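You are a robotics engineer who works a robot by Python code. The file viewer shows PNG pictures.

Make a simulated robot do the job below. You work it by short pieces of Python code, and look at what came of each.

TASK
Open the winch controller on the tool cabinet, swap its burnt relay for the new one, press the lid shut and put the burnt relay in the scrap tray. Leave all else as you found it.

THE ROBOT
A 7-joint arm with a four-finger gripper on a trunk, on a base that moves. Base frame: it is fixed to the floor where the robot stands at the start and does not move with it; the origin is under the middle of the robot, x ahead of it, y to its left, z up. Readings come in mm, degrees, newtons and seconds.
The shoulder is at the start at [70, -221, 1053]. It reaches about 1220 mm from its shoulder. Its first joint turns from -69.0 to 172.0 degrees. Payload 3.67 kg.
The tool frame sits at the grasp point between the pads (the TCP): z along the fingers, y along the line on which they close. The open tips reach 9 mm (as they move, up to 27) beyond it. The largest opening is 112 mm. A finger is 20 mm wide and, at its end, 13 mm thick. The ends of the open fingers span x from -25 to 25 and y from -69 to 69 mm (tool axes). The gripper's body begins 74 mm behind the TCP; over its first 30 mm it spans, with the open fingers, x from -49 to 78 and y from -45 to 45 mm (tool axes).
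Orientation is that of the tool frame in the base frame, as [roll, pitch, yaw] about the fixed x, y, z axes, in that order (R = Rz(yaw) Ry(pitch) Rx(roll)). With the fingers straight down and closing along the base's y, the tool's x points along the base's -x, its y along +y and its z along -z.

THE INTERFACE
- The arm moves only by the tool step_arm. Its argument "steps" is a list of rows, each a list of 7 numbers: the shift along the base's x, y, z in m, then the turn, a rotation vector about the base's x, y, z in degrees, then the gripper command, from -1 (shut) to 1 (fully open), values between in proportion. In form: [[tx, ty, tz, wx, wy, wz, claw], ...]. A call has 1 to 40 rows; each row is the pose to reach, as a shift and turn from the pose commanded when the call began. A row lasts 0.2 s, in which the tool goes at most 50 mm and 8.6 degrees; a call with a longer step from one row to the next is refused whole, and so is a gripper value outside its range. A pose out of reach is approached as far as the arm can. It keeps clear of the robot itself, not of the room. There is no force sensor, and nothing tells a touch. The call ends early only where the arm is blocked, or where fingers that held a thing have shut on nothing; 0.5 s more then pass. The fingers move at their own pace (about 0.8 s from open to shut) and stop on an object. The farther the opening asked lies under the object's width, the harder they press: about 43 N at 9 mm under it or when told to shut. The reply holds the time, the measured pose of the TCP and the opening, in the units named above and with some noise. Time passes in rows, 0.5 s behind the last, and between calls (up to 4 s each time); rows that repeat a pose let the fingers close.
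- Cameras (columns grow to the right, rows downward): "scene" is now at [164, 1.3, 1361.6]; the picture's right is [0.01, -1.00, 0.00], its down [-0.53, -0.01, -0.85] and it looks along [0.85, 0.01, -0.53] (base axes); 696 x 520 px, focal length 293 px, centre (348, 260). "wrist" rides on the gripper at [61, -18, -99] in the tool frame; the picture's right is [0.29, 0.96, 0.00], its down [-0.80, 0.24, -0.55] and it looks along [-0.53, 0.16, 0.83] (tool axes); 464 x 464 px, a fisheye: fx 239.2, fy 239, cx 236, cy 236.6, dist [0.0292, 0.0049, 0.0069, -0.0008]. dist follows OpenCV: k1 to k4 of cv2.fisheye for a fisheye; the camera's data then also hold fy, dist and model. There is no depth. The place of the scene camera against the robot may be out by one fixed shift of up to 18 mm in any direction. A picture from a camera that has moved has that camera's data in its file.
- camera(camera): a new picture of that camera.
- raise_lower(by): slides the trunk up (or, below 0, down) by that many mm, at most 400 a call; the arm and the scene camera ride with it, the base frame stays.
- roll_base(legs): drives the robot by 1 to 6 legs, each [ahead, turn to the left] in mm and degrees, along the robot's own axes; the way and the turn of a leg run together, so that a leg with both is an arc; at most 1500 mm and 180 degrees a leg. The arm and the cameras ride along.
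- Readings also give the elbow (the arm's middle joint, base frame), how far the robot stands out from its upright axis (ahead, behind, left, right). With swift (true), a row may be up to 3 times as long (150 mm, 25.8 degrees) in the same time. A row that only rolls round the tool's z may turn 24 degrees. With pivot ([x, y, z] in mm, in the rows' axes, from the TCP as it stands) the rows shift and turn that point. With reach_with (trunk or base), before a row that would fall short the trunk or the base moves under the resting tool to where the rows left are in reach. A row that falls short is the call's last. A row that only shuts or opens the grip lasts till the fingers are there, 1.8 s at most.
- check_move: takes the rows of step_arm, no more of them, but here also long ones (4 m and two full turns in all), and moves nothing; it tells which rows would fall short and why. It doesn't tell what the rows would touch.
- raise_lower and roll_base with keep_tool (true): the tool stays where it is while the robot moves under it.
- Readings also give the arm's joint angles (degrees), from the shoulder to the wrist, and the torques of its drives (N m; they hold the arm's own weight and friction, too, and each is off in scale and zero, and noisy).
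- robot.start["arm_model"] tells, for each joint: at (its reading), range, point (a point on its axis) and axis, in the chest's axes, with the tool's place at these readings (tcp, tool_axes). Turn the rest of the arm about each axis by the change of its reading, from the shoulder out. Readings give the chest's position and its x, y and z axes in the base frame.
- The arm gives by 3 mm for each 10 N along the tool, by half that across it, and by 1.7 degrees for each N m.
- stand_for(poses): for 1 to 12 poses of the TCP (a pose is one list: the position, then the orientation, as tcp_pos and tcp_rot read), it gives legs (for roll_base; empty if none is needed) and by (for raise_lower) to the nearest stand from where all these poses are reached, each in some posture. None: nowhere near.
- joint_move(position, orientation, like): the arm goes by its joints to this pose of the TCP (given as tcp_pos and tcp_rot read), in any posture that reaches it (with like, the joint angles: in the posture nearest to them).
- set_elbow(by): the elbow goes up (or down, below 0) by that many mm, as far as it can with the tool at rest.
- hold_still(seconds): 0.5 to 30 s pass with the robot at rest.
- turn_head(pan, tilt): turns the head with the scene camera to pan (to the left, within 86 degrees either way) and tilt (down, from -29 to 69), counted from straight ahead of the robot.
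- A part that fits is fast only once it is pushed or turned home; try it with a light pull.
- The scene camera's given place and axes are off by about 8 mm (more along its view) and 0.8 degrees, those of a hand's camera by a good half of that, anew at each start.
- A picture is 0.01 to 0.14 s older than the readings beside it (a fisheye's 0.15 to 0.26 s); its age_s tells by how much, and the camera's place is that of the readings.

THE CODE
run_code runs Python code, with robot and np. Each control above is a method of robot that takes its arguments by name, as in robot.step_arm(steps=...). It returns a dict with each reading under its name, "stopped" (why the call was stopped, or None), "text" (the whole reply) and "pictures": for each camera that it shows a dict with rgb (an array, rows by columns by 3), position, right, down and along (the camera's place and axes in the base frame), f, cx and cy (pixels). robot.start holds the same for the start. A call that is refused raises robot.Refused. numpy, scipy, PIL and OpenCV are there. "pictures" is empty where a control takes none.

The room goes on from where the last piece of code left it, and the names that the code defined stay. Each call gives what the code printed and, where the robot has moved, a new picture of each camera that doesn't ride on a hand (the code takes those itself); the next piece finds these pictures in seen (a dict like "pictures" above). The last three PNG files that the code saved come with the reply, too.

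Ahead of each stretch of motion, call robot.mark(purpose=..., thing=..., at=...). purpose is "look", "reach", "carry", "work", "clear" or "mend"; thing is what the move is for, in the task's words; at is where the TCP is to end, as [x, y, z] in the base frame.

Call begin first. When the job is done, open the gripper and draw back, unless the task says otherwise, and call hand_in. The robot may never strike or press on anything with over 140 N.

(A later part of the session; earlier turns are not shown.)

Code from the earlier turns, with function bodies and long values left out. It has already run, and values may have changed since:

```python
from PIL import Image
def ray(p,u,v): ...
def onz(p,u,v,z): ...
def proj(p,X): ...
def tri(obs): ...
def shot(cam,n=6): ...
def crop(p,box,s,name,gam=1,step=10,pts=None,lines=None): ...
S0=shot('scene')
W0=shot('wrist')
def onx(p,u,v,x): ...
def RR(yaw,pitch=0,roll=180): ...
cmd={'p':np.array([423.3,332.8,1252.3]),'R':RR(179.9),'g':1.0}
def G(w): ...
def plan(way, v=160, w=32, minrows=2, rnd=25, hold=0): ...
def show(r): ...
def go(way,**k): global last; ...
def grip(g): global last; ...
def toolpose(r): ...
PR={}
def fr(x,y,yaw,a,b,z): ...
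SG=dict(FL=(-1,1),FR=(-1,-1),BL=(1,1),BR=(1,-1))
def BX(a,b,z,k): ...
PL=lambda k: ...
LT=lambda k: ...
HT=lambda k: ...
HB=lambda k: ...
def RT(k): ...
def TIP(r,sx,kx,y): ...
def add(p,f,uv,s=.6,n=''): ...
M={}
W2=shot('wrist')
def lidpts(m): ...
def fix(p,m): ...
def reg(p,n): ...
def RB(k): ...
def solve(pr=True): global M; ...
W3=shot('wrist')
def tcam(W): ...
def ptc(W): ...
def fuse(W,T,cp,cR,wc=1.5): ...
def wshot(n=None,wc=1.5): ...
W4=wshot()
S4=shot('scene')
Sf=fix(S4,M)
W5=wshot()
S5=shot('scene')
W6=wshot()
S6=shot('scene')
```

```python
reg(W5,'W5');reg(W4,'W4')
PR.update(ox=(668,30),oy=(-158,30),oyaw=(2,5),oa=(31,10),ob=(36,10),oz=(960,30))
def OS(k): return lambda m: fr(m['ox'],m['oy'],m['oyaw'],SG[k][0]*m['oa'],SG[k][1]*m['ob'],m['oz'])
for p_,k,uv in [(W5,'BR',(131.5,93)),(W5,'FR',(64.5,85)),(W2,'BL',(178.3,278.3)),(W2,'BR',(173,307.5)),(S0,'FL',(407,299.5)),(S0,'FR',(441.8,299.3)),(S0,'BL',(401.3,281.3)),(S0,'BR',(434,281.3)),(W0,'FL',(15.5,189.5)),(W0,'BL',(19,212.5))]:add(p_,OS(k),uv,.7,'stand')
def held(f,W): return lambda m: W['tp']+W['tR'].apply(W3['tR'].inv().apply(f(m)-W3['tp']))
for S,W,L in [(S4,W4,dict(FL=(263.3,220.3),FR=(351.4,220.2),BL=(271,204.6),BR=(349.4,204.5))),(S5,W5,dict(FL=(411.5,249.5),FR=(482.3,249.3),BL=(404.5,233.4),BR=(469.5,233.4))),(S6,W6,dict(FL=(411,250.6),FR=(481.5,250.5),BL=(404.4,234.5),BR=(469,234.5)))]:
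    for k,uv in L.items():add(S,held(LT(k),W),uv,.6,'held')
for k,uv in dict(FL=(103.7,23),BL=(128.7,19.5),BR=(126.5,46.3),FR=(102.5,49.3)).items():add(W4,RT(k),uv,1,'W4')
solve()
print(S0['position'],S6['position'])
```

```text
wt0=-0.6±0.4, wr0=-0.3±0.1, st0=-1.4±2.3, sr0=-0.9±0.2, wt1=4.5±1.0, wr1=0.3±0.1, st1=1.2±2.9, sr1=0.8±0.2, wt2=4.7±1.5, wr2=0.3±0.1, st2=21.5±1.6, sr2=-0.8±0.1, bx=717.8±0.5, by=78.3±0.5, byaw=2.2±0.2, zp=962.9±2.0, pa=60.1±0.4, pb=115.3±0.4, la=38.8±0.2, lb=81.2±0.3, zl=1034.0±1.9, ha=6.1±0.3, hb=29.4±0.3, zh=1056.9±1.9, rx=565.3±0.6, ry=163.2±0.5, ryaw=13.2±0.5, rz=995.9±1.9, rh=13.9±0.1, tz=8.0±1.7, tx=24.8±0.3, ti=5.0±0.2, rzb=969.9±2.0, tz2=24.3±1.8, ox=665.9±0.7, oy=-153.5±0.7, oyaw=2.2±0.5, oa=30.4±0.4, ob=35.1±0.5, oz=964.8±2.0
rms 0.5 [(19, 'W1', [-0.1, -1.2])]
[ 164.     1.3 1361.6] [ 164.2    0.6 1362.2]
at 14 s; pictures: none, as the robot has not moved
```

```python
Sf=fix(S5,M)
a=onx(Sf,305.3,254.2,M['bx']-14);b=onx(Sf,318.9,254.2,M['bx']-13);print(a,b,onx(Sf,312,264.4,M['bx']-14),onz(Sf,312,247.7,a[2]))
robot.mark(purpose='clear',thing='lid of the winch controller',at=[790,-222,1090])
grip(G(40))
W7=wshot();T7=last
crop(W6,(190,15,370,175),5,'a.png',.8);crop(W7,(190,15,370,175),5,'b.png',.8)
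Image.fromarray(np.hstack([np.array(Image.open('a.png')),np.array(Image.open('b.png'))])).save('a.png')
yb=(a[1]+b[1])/2+.5
robot.mark(purpose='reach',thing='burnt relay',at=[718,float(yb),1031])
go([((790,-222,1100),None,G(44)),((718,yb,1100),None,G(60)),((718,yb,1075),None,G(60))],v=170,rnd=30)
W8=wshot('W8');T8=last
crop(W8,(130,50,350,280),5,'b.png',.7)
```

```text
[ 703.8   89.3 1024.9] [ 704.8   60.9 1024.9] [703.8  76.5 999.5] [ 731.1   78.2 1024.9]
{'t': 15.0, 'stopped': None, 'tcp_pos': [788.6, -220.9, 1042.9], 'tcp_rot': [-179.8, -0.2, 92.2], 'width': 39.7, 'joint angles': [123.8, 40.7, 64.2, 91.7, 115.1, 87.3, -47.7], 'joint torques': [42.34, -5.74, 16.43, -10.44, -0.08, 0.19, -0.26], 'elbow': [423.5, -539.1, 1275.0]}
tool by cam [ 788.9 -222.  1042.4] [-179.76, -0.29, 92.19] cmd [ 790. -222. 1042.]
{'t': 18.4, 'stopped': None, 'tcp_pos': [719.2, 75.7, 1074.7], 'tcp_rot': [-179.7, -0.2, 92.1], 'width': 59.7, 'joint angles': [125.1, 17.7, 70.3, 90.9, 123.6, 83.0, -27.0], 'joint torques': [43.03, 5.83, 16.1, -13.31, 0.0, -0.02, -0.23], 'elbow': [489.2, -347.4, 1335.6]}
tool by cam [ 719.    76.6 1073.7] [-179.68, -0.21, 92.1] cmd [ 718.    75.6 1075. ]
at 18 s; pictures: scene, a.png, b.png
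```

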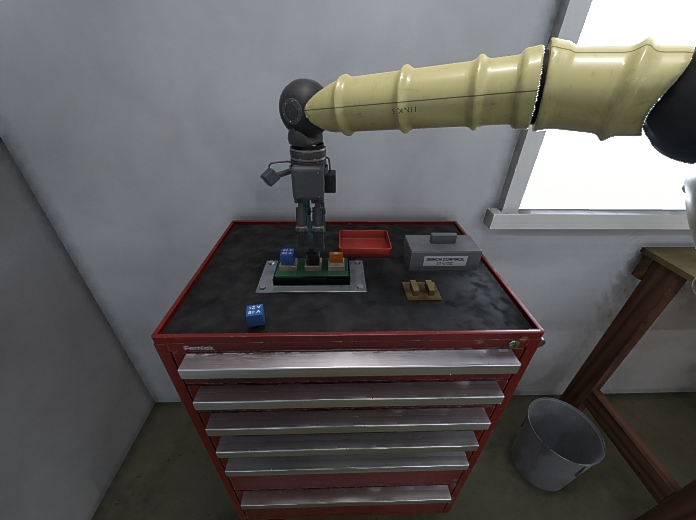

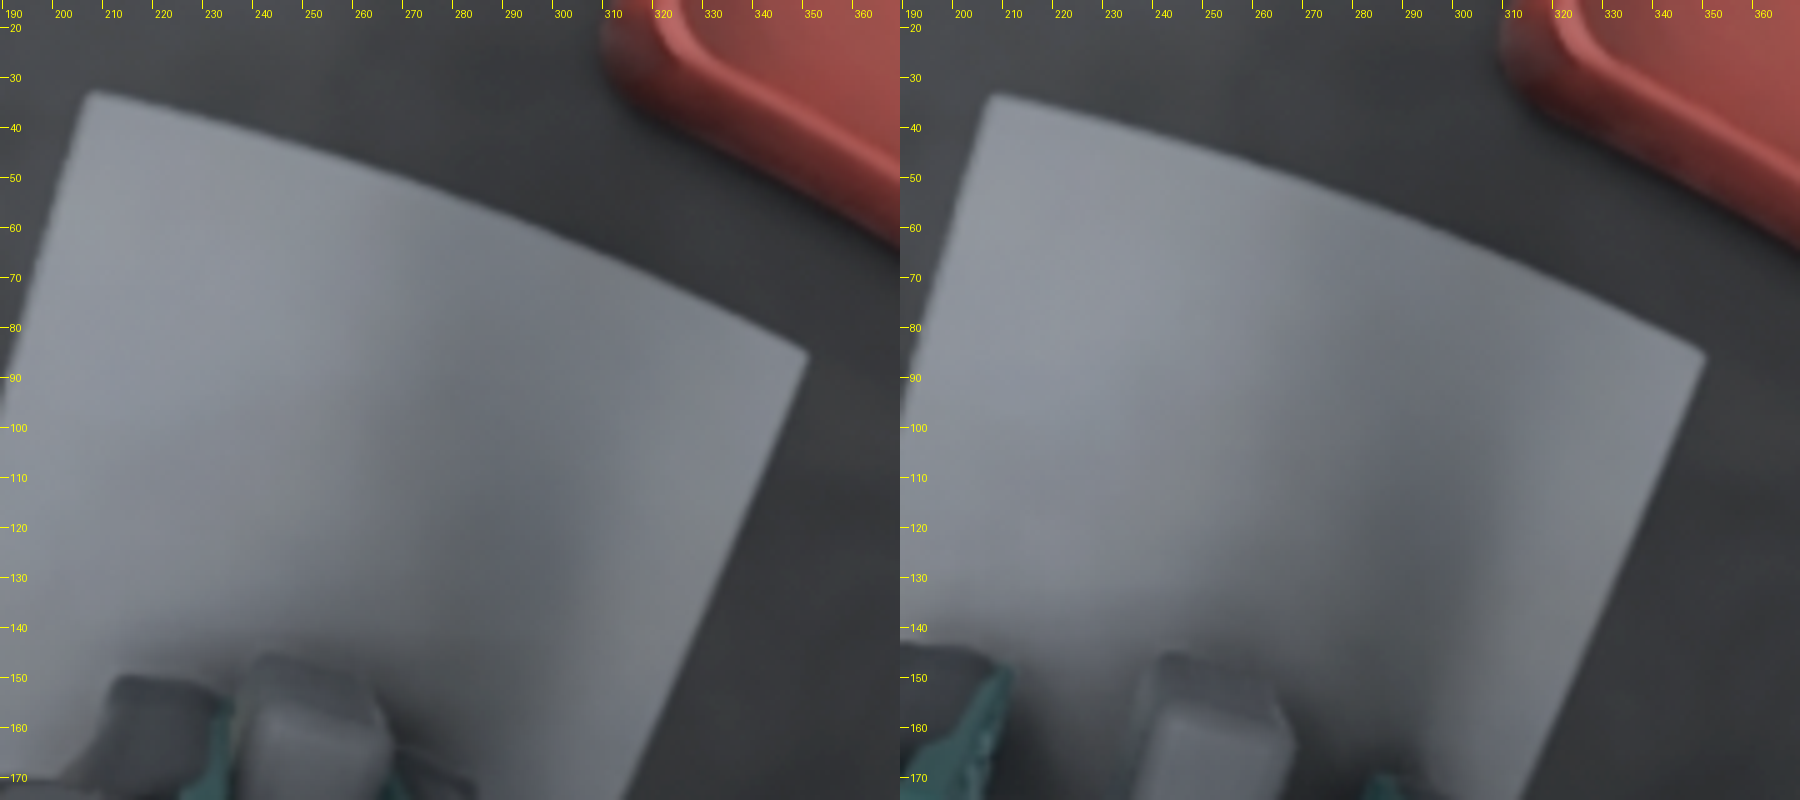

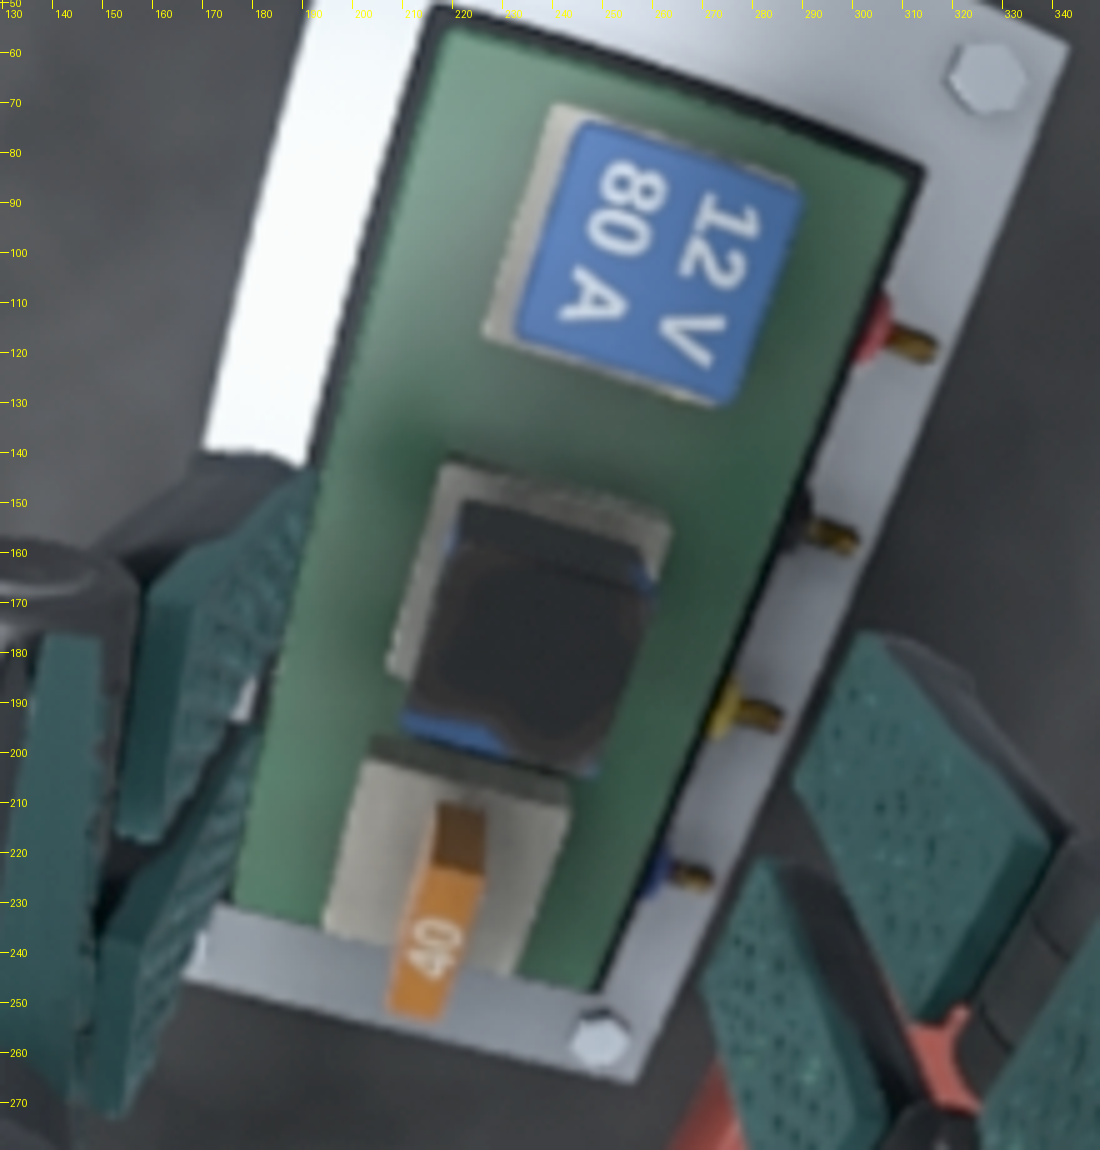

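```python
PR.update(ax=(0,3),ay=(52,10),cy_=(-3,10),zr=(1025,10),zs=(999,10),sh=(17,3))
def INB(ky,h,z,k): return lambda m: fr(m['bx'],m['by'],m['byaw'],m['ax']+SG[k][0]*m[h],m[ky]+SG[k][1]*m[h],m[z])
RA=lambda k:INB('ay','rh','zr',k);RC=lambda k:INB('cy_','rh','zr',k);SA=lambda k:INB('ay','sh','zs',k);SC=lambda k:INB('cy_','sh','zs',k)
for f,uv in [(PL('BL'),(343.7,58.3)),(PL('BR'),(256.5,266.2)),(RA('FL'),(245.3,73)),(RA('BL'),(291,87.8)),(RA('BR'),(275.7,131)),(RA('FR'),(232,117)),(RC('FL'),(220,155.7)),(RC('BL'),(261.5,167)),(RC('BR'),(248.5,205.3)),(RC('FR'),(209,195.7)),(SA('FL'),(240,69.8)),(SA('FR'),(226,116.5)),(SC('FR'),(206.7,184))]:add(W8,f,uv,.8,'W8')
for f,uv in [(RC('FL'),(305.3,254.2)),(RC('FR'),(318.9,254.2)),(RA('FL'),(278.8,254.3)),(RA('FR'),(292.5,254.3)),(RA('BL'),(280.7,247.5)),(RA('BR'),(294,247.5)),(SC('FL'),(303.8,266.1)),(SC('FR'),(320.6,266.1)),(SA('FL'),(278.3,266.2)),(SA('FR'),(295,266.2))]:add(S5,f,uv,.6,'S5')
solve()
cB=np.mean([RC(k)(M) for k in SG],0);print(cB)
def loop(f,m,p): 
    c=[f(k)(m) for k in('FL','FR','BR','BL','FL')]
    return proj(p,np.vstack([np.linspace(c[i],c[i+1],6) for i in range(4)]))
Wf=fix(W8,M)
crop(W8,(190,55,310,215),7,'b.png',.6,lines=[loop(f,M,Wf) for f in(RA,RC,SA,SC)])
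```

```text
wt0=-0.6±0.4, wr0=-0.3±0.1, st0=-1.9±2.3, sr0=-1.0±0.2, wt1=4.6±1.0, wr1=0.3±0.1, st1=1.0±2.9, sr1=0.9±0.2, wt2=4.6±1.5, wr2=0.3±0.1, st2=21.8±1.6, sr2=-0.8±0.1, bx=717.8±0.5, by=78.3±0.5, byaw=2.2±0.1, zp=962.7±2.0, pa=60.2±0.3, pb=115.3±0.4, la=38.8±0.2, lb=81.2±0.3, zl=1033.9±1.8, ha=6.1±0.3, hb=29.4±0.3, zh=1056.8±1.9, rx=565.2±0.6, ry=163.2±0.5, ryaw=13.3±0.5, rz=995.8±1.9, rh=13.9±0.1, tz=8.0±1.7, tx=24.8±0.3, ti=5.0±0.2, rzb=969.9±2.0, tz2=24.2±1.8, ox=665.9±0.7, oy=-153.5±0.7, oyaw=2.2±0.5, oa=30.4±0.4, ob=35.1±0.5, oz=964.7±1.9, ax=0.1±0.5, ay=52.1±0.4, cy_=-1.6±0.5, zr=1024.6±1.9, zs=997.2±2.0, sh=17.5±0.3
rms 0.49 [(19, 'W1', [-0.1, -1.2])]
[ 718.    76.7 1024.6]
at 18 s; pictures: b.png
```

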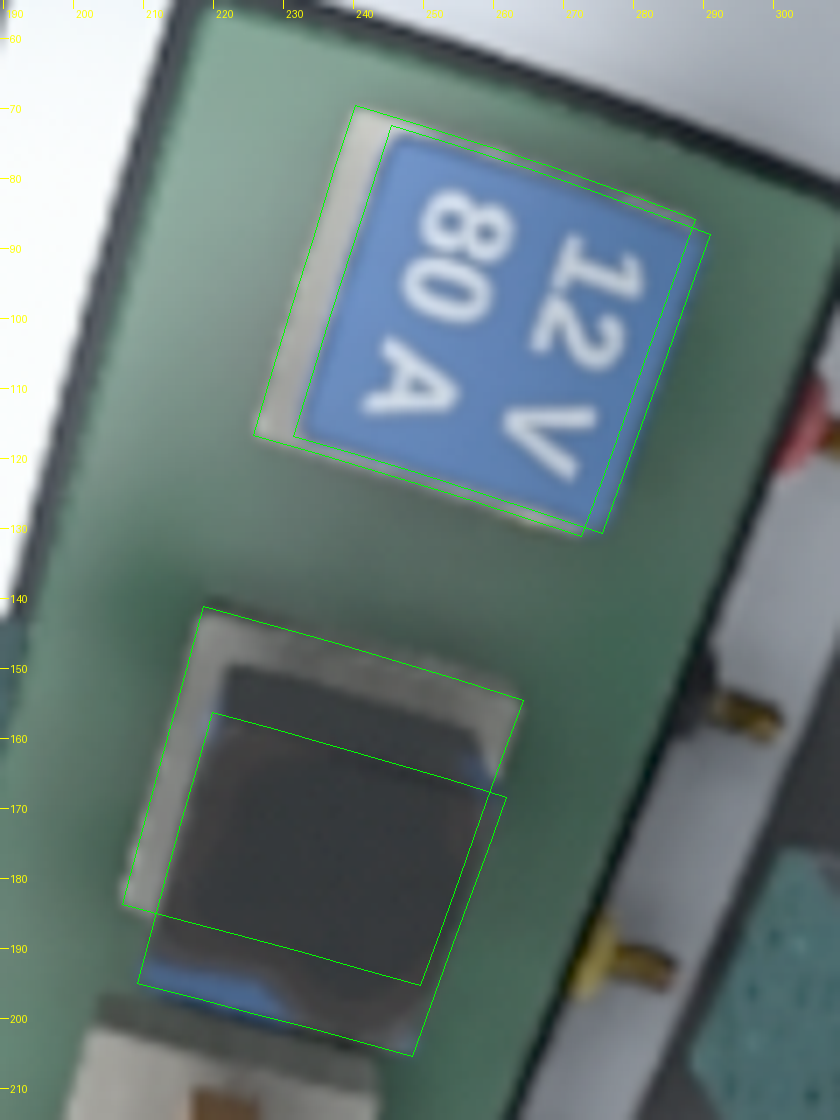

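```python
robot.mark(purpose='reach',thing='burnt relay',at=[717.5,76.7,1031])
go([((717.5,76.7,1031),None,G(44))],v=70)
grip(-1)
W9=wshot('W9');T9=last;S9=shot('scene');RELP=cmd['p'].copy()
Wf=fix(W9,M)
crop(W9,(150,50,350,280),5,'b.png',.6,lines=[loop(f,M,Wf) for f in(RA,RC,SA,SC)])
crop(S9,(265,215,360,295),10,'c.png',.7)
```

```text
{'t': 19.6, 'stopped': None, 'tcp_pos': [718.7, 78.7, 1029.2], 'tcp_rot': [179.8, -0.2, 92.2], 'width': 44.1, 'joint angles': [123.1, 17.7, 68.7, 93.4, 121.1, 79.4, -25.3], 'joint torques': [44.75, 6.33, 15.83, -12.48, -0.12, -0.02, -0.27], 'elbow': [499.5, -349.1, 1321.4]}
{'t': 20.4, 'stopped': None, 'tcp_pos': [717.6, 78.3, 1029.6], 'tcp_rot': [179.8, -0.2, 92.2], 'width': 28.0, 'joint angles': [123.1, 17.8, 68.8, 93.5, 121.2, 79.4, -25.3], 'joint torques': [44.73, 5.67, 16.12, -13.32, -0.19, 0.25, -0.22], 'elbow': [500.6, -348.2, 1317.0]}
tool by cam [ 718.6   78.7 1028.1] [179.92, -0.27, 92.08] cmd [ 717.5   76.7 1031. ]
at 20 s; pictures: scene, b.png, c.png
```

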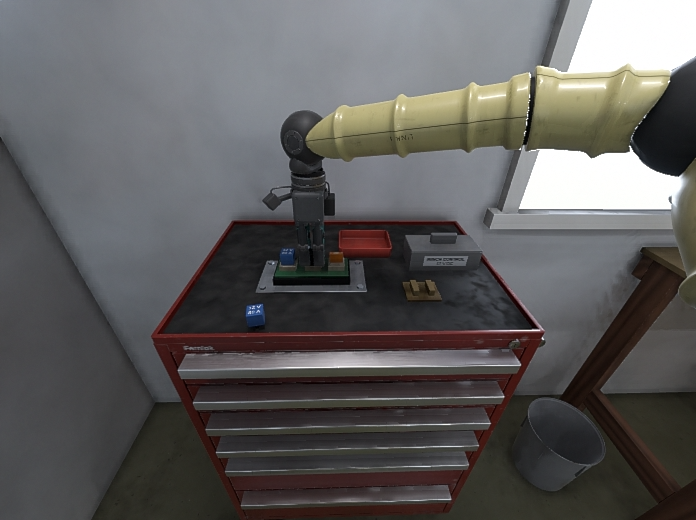

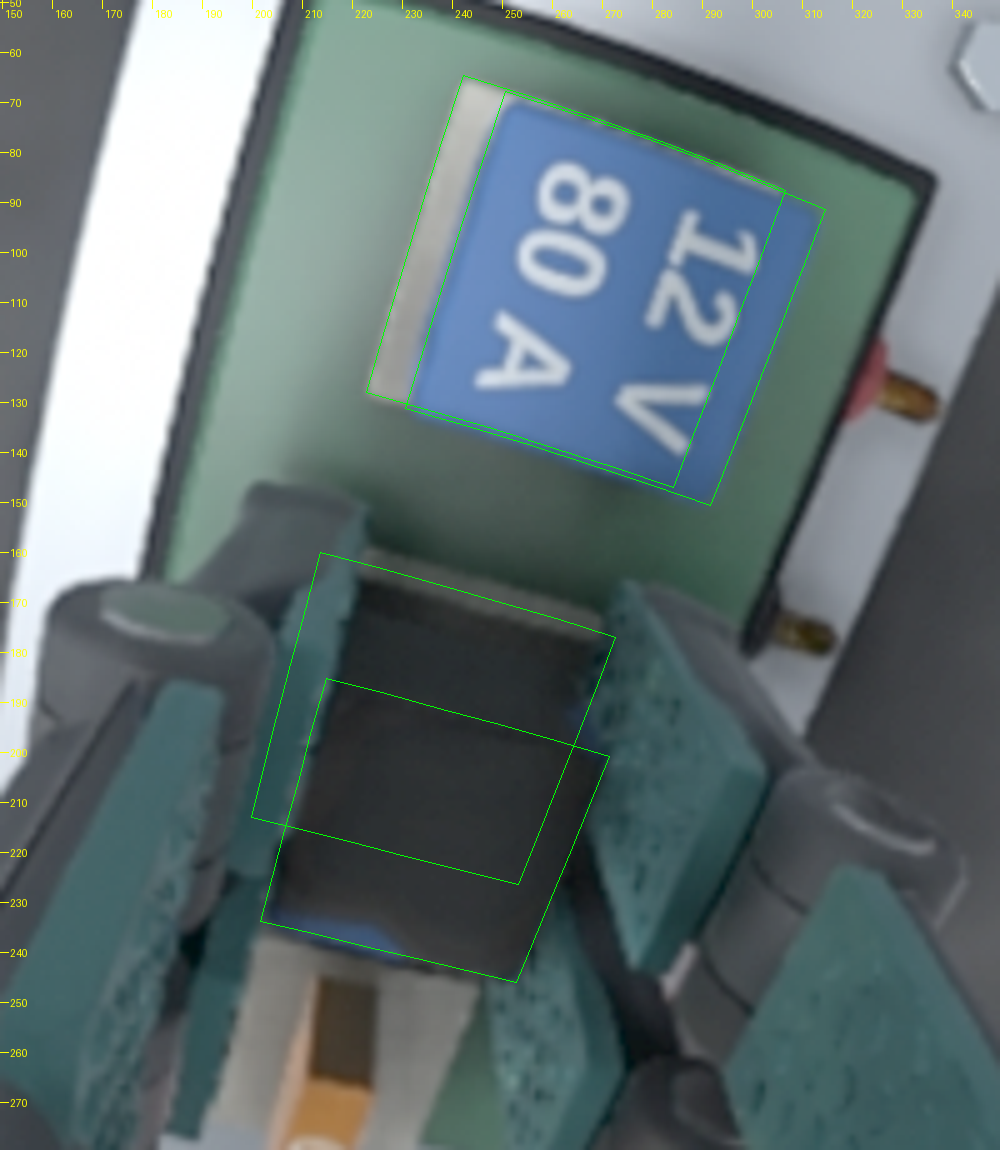

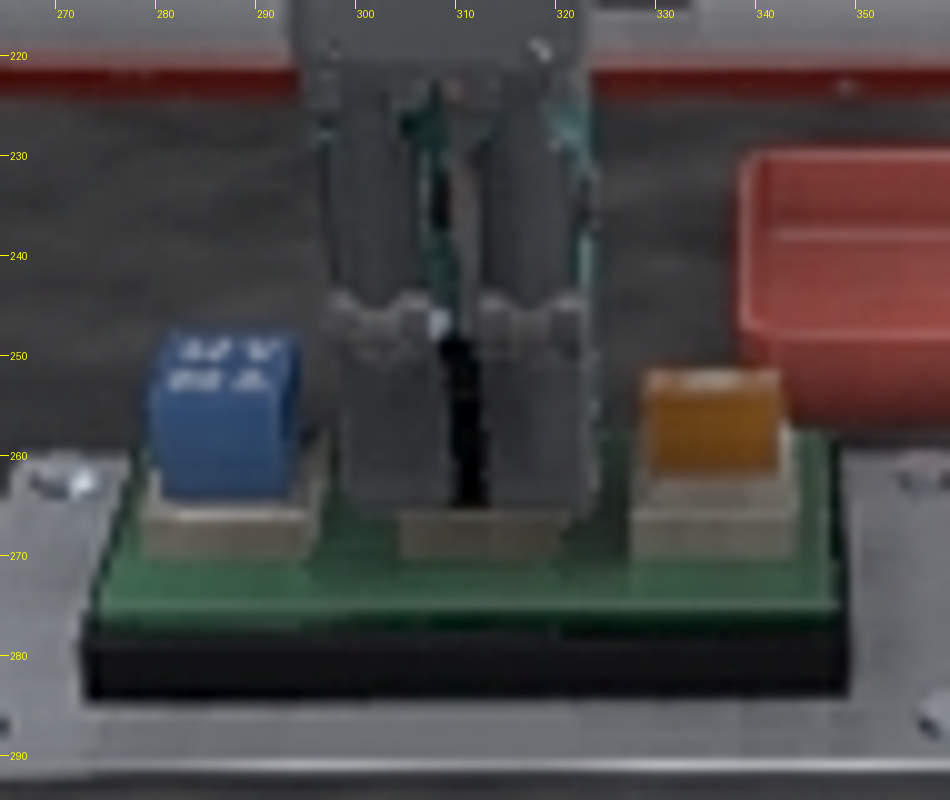

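```python
robot.mark(purpose='work',thing='burnt relay',at=[717.5,76.7,1085])
go([((717.5,76.7,1085),None,None)],v=45)
W10=wshot('W10');T10=last;S10=shot('scene')
crop(W10,(150,50,350,280),5,'b.png',.6)
crop(S10,(275,215,350,285),14,'c.png',.6)
```

```text
{'t': 22.5, 'stopped': None, 'tcp_pos': [717.5, 76.1, 1083.7], 'tcp_rot': [-179.9, 0.1, 92.1], 'width': 28.0, 'joint angles': [125.6, 17.5, 70.7, 90.5, 123.9, 83.9, -27.0], 'joint torques': [43.53, 5.18, 15.2, -12.65, 0.0, 0.22, -0.27], 'elbow': [489.2, -343.3, 1338.6]}
tool by cam [ 716.3   76.5 1084.7] [-179.99, -0.03, 92.02] cmd [ 717.5   76.7 1085. ]
at 22 s; pictures: scene, b.png, c.png
```

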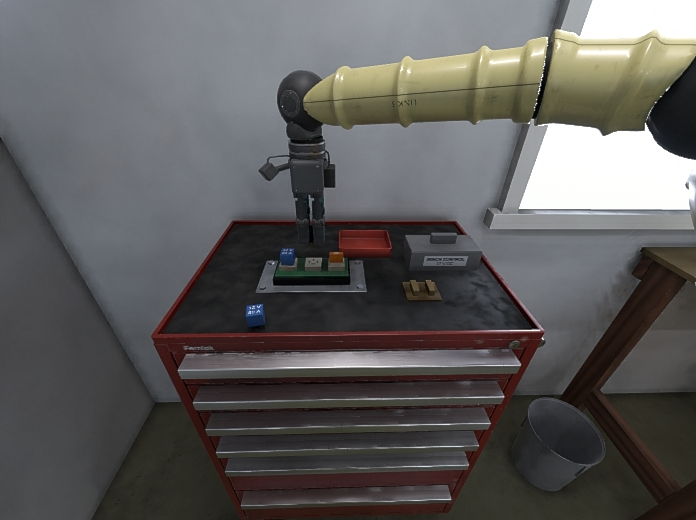

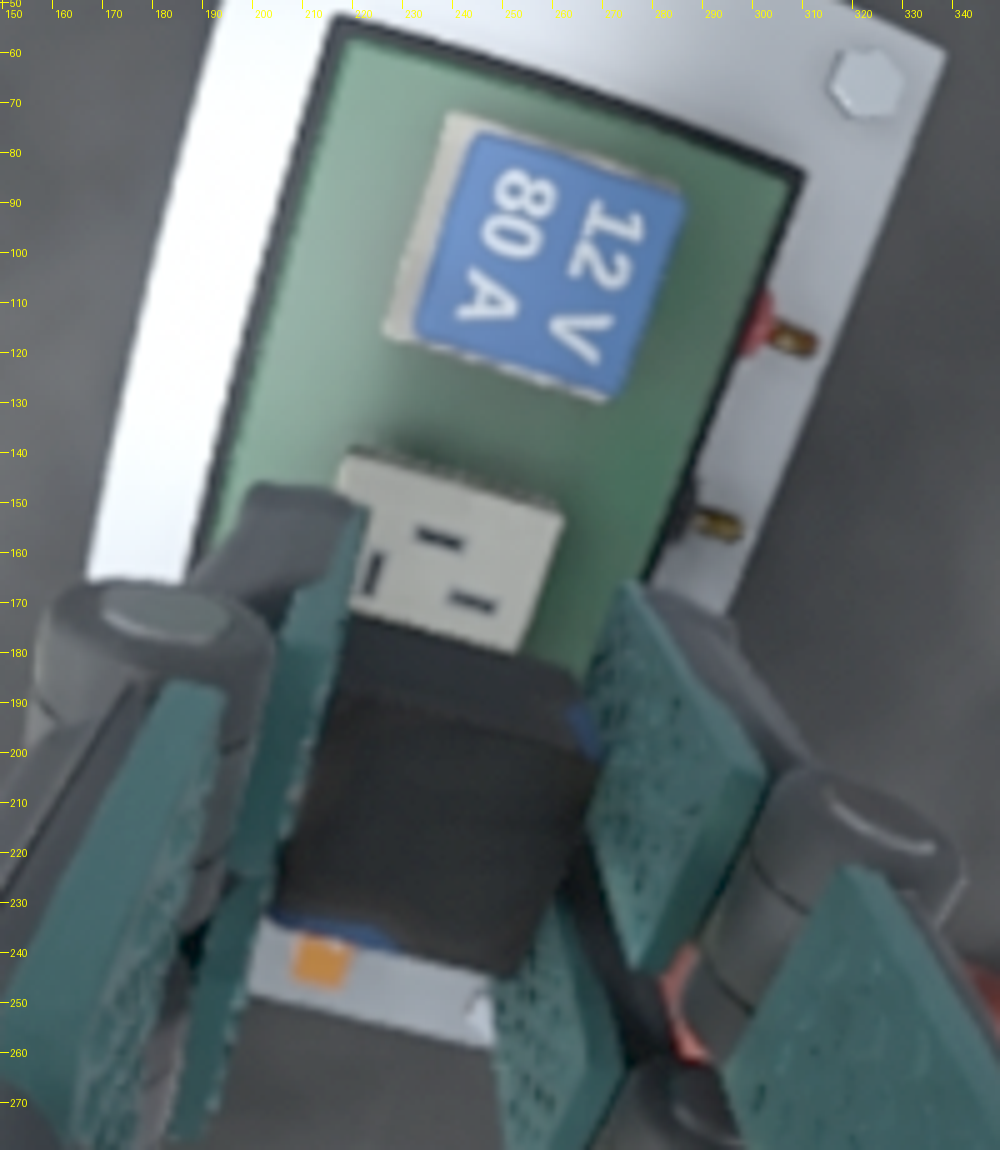

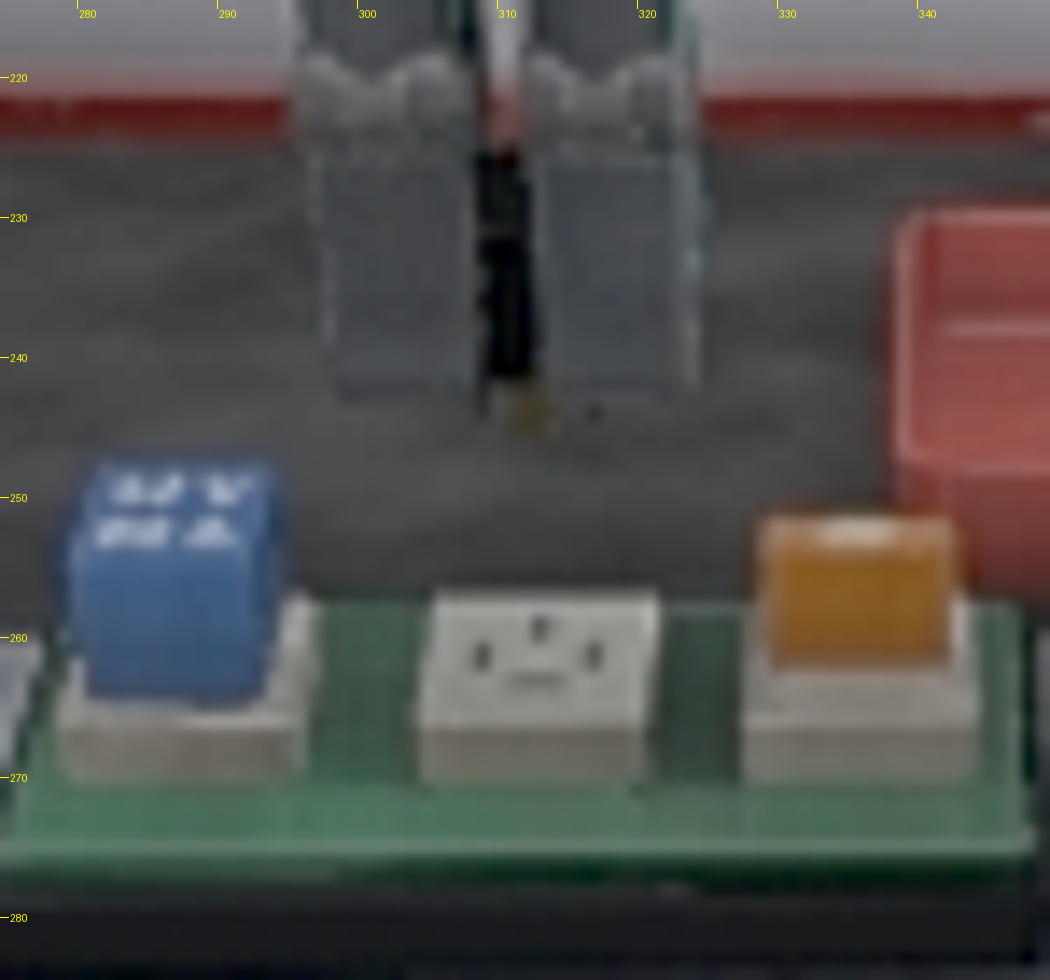

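```python
robot.mark(purpose='carry',thing='burnt relay',at=[598,60,1001])
go([((598,60,1080),None,None),((598,60,1001.3),None,None)],v=110,rnd=30)
W11=wshot('W11');T11=last;S11=shot('scene')
crop(W11,(0,0,464,464),2,'b.png',.7,step=50,lines=[loop(RT,M,fix(W11,M))])
crop(S11,(235,250,355,340),10,'c.png',.6)
```

```text
{'t': 25.2, 'stopped': None, 'tcp_pos': [597.0, 60.1, 1000.9], 'tcp_rot': [-180.0, 0.1, 92.1], 'width': 28.0, 'joint angles': [126.8, 22.6, 68.6, 111.9, 120.3, 74.0, -13.8], 'joint torques': [37.63, 4.87, 13.65, -11.18, -0.11, 0.22, -0.12], 'elbow': [475.4, -390.1, 1340.5]}
tool by cam [ 597.5   59.8 1000.9] [-179.91, -0.06, 92.07] cmd [ 598.    60.  1001.3]
at 25 s; pictures: scene, b.png, c.png
```

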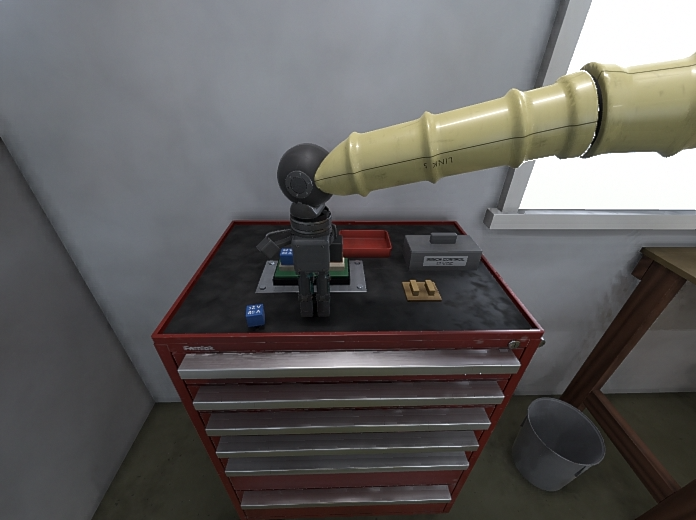

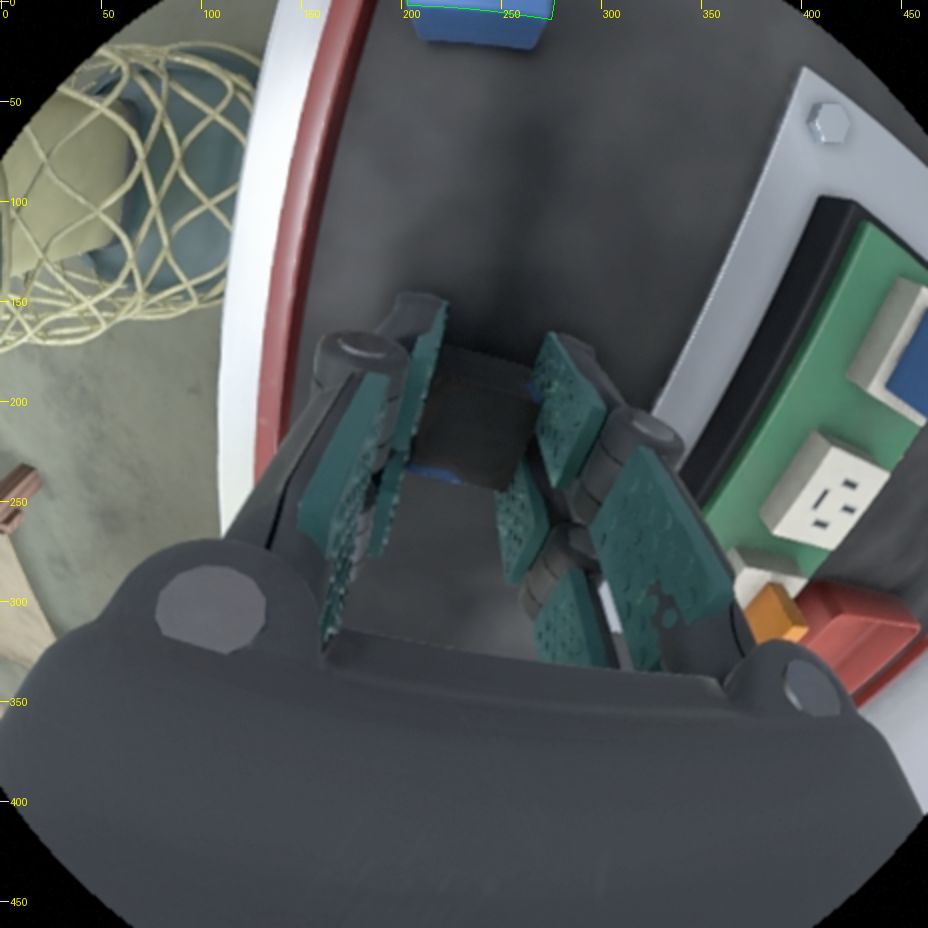

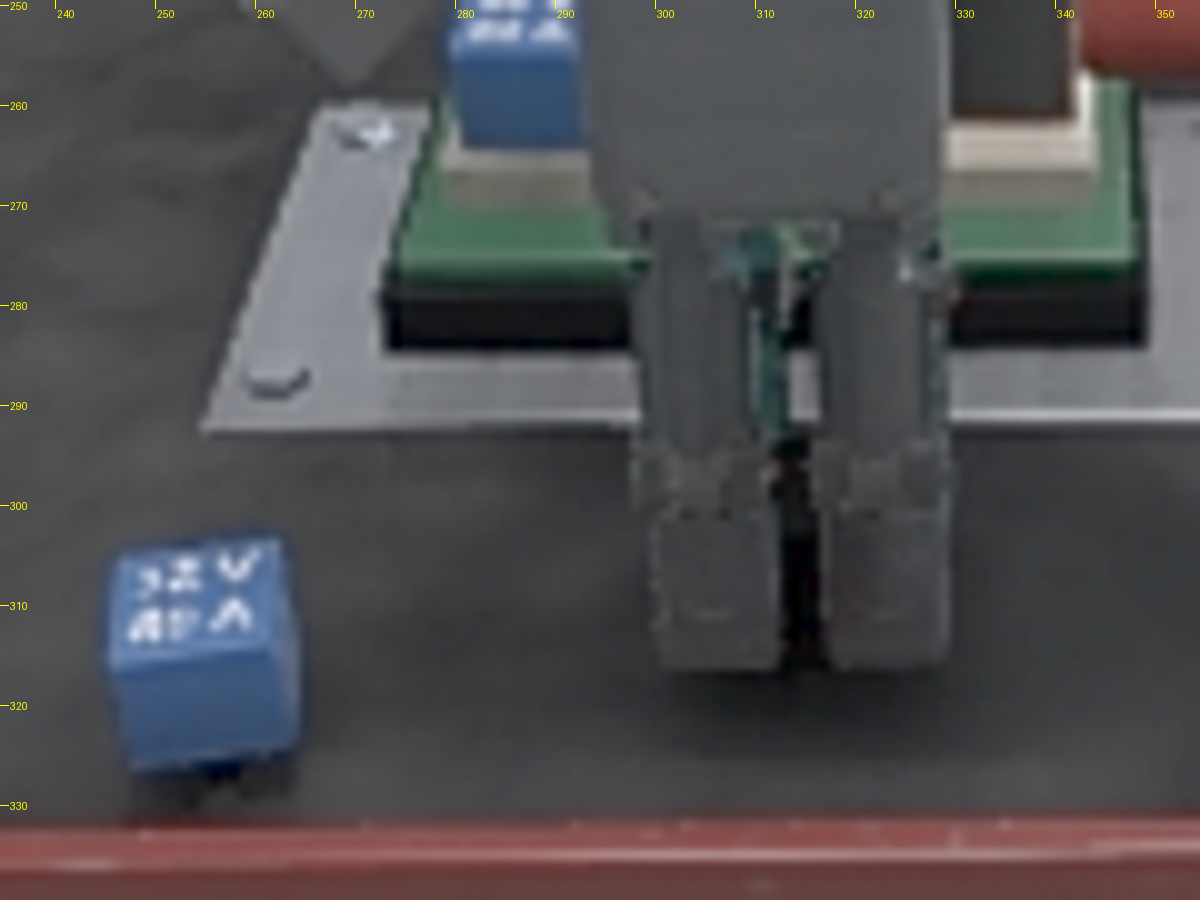

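```python
robot.mark(purpose='clear',thing='burnt relay',at=[598,60,1045])
grip(G(44))
W12=wshot()
robot.mark(purpose='reach',thing='new relay',at=[565,163,1001])
go([((598,60,1052),None,None),((565.2,163.2,1052),RR(103.3),None),((565.2,163.2,1035),None,None)],v=120,rnd=20)
W13=wshot('W13');T13=last;S13=shot('scene')
crop(W13,(110,60,340,300),5,'b.png',.7,lines=[loop(RT,M,fix(W13,M))])
crop(S13,(215,270,345,350),10,'c.png',.6)
```

```text
{'t': 25.7, 'stopped': None, 'tcp_pos': [597.2, 58.7, 999.2], 'tcp_rot': [-180.0, 0.1, 92.1], 'width': 44.1, 'joint angles': [126.8, 22.6, 68.6, 112.0, 120.2, 73.9, -13.7], 'joint torques': [38.44, 4.29, 14.97, -11.88, 0.04, 0.18, -0.27], 'elbow': [472.2, -388.0, 1338.8]}
tool by cam [598.2  60.4 999.9] [179.95, 0.05, 92.08] cmd [ 598.    60.  1001.3]
{'t': 28.1, 'stopped': None, 'tcp_pos': [565.6, 163.2, 1034.9], 'tcp_rot': [-179.8, 0.0, 103.4], 'width': 44.1, 'joint angles': [126.7, 12.7, 74.8, 106.3, 123.7, 75.9, -19.0], 'joint torques': [38.63, 9.72, 15.09, -12.92, 0.03, 0.11, -0.07], 'elbow': [486.8, -300.3, 1353.7]}
tool by cam [ 565.8  163.1 1035.3] [-179.86, -0.09, 103.25] cmd [ 565.2  163.2 1035. ]
at 28 s; pictures: scene, b.png, c.png
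```

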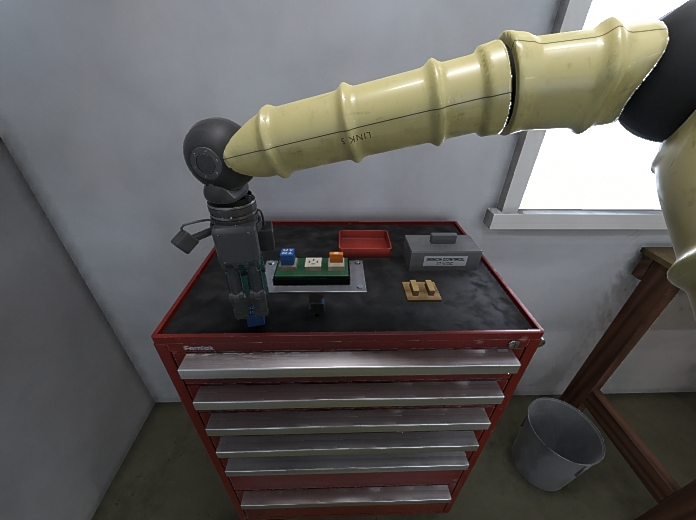

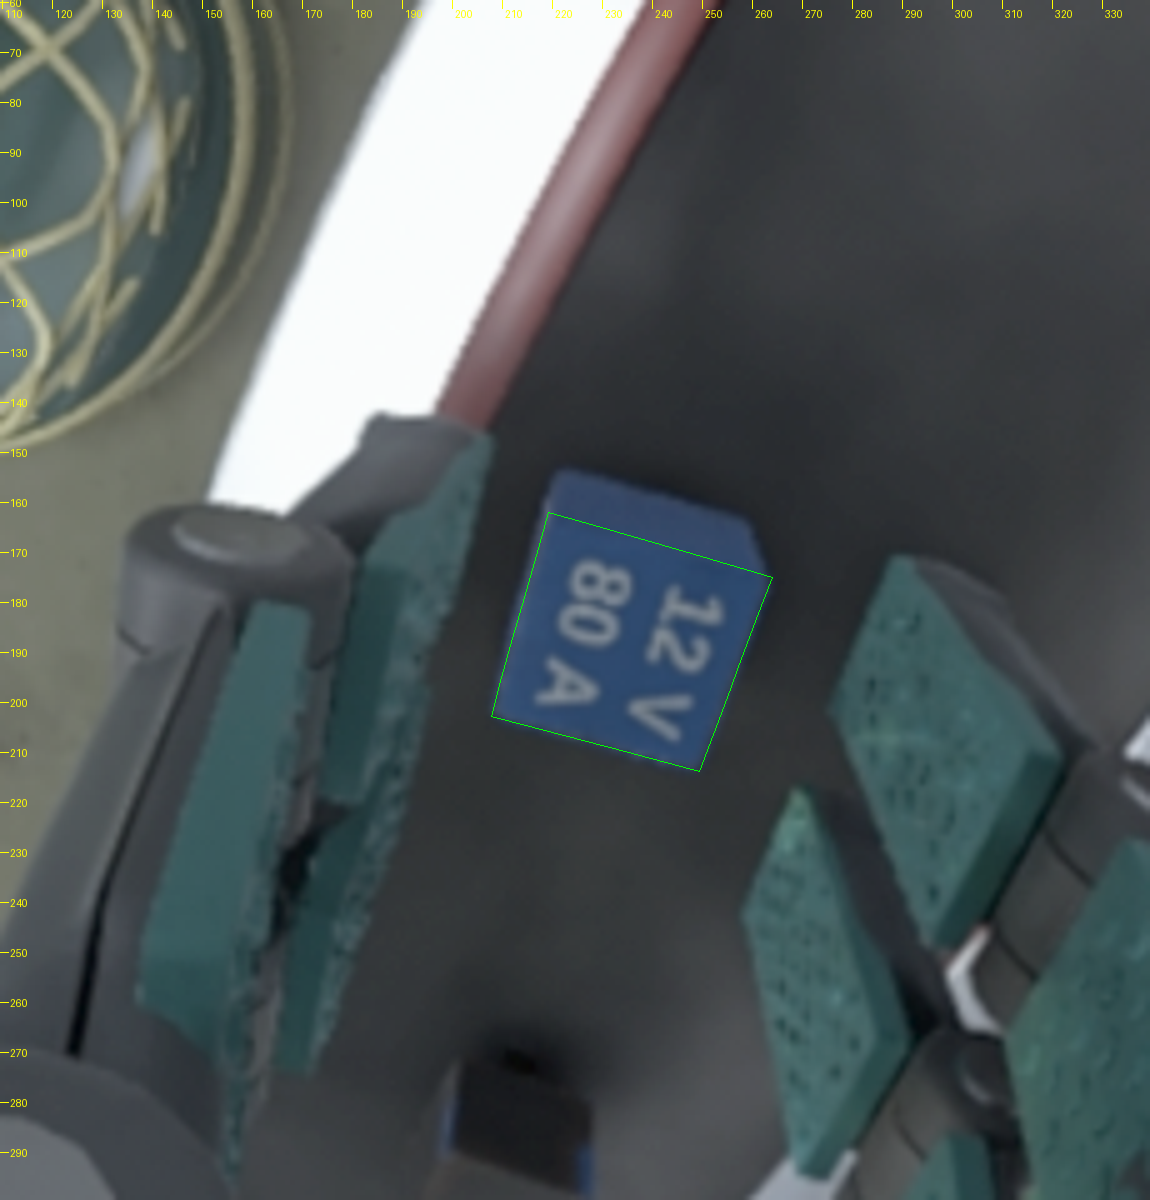

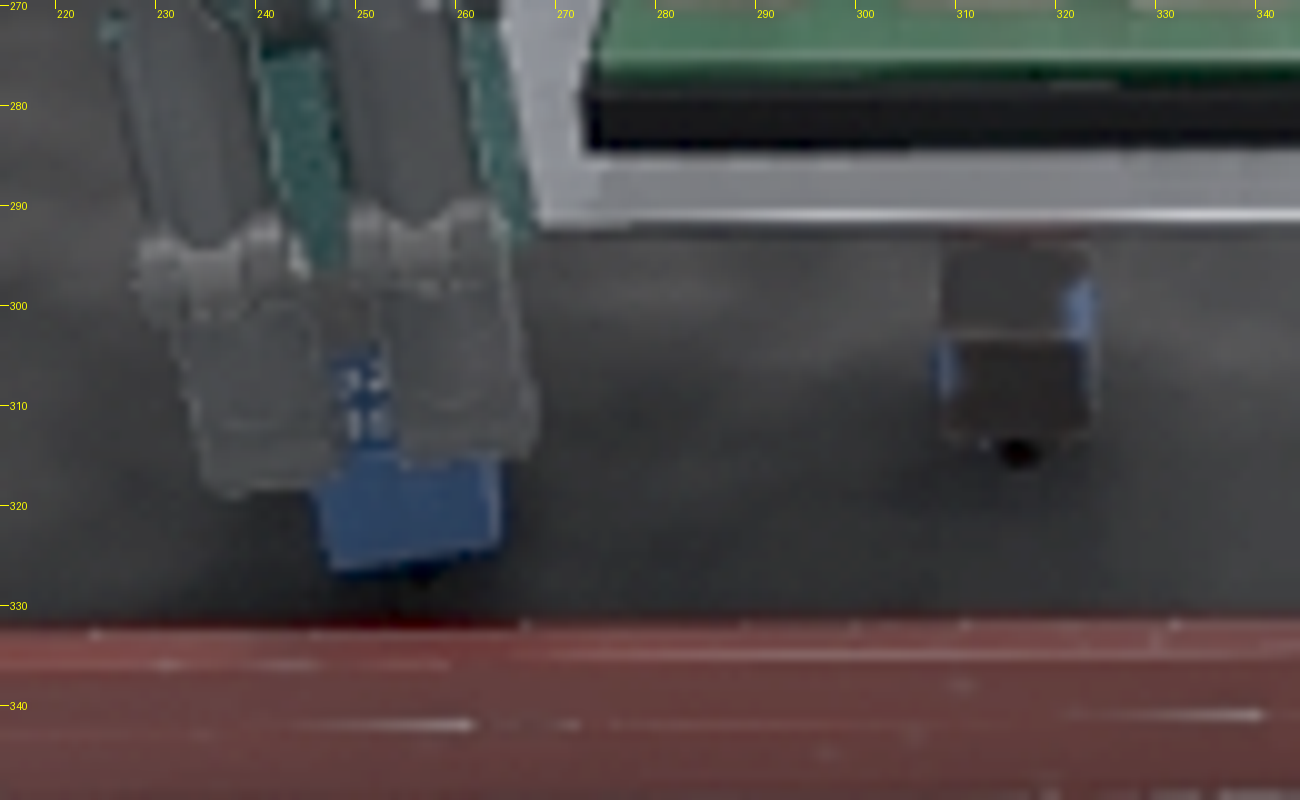

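```python
Wf=fix(W13,M);Sf=fix(S13,M)
print(Wf['position'])
for z in(968,972,976,980):print(z,onz(Wf,208,143,z),onz(Wf,197,141,z),onz(Sf,240,332.3,z),onz(Sf,240,336,z))
for w_ in(44,38):print(W13['tp']+W13['tR'].apply([25,-w_/2-13,26+33]))
```

```text
[ 536.6  212.3 1132.9]
968 [537.5 174.2 968. ] [530.1 171.8 968. ] [536.6 184.  968. ] [528.3 181.3 968. ]
972 [537.4 175.1 972. ] [530.3 172.8 972. ] [532.9 182.1 972. ] [524.7 179.5 972. ]
976 [537.4 176.  976. ] [530.4 173.8 976. ] [529.2 180.2 976. ] [521.  177.6 976. ]
980 [537.4 176.9 980. ] [530.6 174.8 980. ] [525.5 178.3 980. ] [517.4 175.7 980. ]
[525.5 179.4 976.2]
[528.4 180.1 976.1]
at 28 s; pictures: none, as the robot has not moved
```

```python
robot.mark(purpose='reach',thing='new relay',at=[564.8,163.2,1001.5])
go([((564.7,163.2,1001.5),None,G(38))],v=60)
grip(-1)
W14=wshot('W14');T14=last
crop(W14,(170,130,310,270),8,'b.png',.6,lines=[loop(f,M,fix(W14,M)) for f in(RT,RB)])
```

```text
{'t': 29.3, 'stopped': None, 'tcp_pos': [563.1, 164.7, 1000.9], 'tcp_rot': [-179.9, -0.1, 103.3], 'width': 38.8, 'joint angles': [125.2, 12.3, 73.2, 107.8, 121.5, 73.3, -17.7], 'joint torques': [39.44, 9.21, 14.5, -11.75, -0.11, 0.17, -0.16], 'elbow': [497.3, -297.4, 1340.0]}
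{'t': 29.9, 'stopped': None, 'tcp_pos': [563.1, 164.6, 1001.0], 'tcp_rot': [-179.9, -0.1, 103.3], 'width': 28.0, 'joint angles': [125.2, 12.3, 73.2, 107.8, 121.5, 73.3, -17.7], 'joint torques': [38.48, 10.02, 14.73, -12.53, -0.13, 0.16, -0.27], 'elbow': [498.3, -298.4, 1341.1]}
tool by cam [564.3 164.  999.7] [-179.89, -0.22, 103.15] cmd [ 564.7  163.2 1001.5]
at 30 s; pictures: scene, b.png
```

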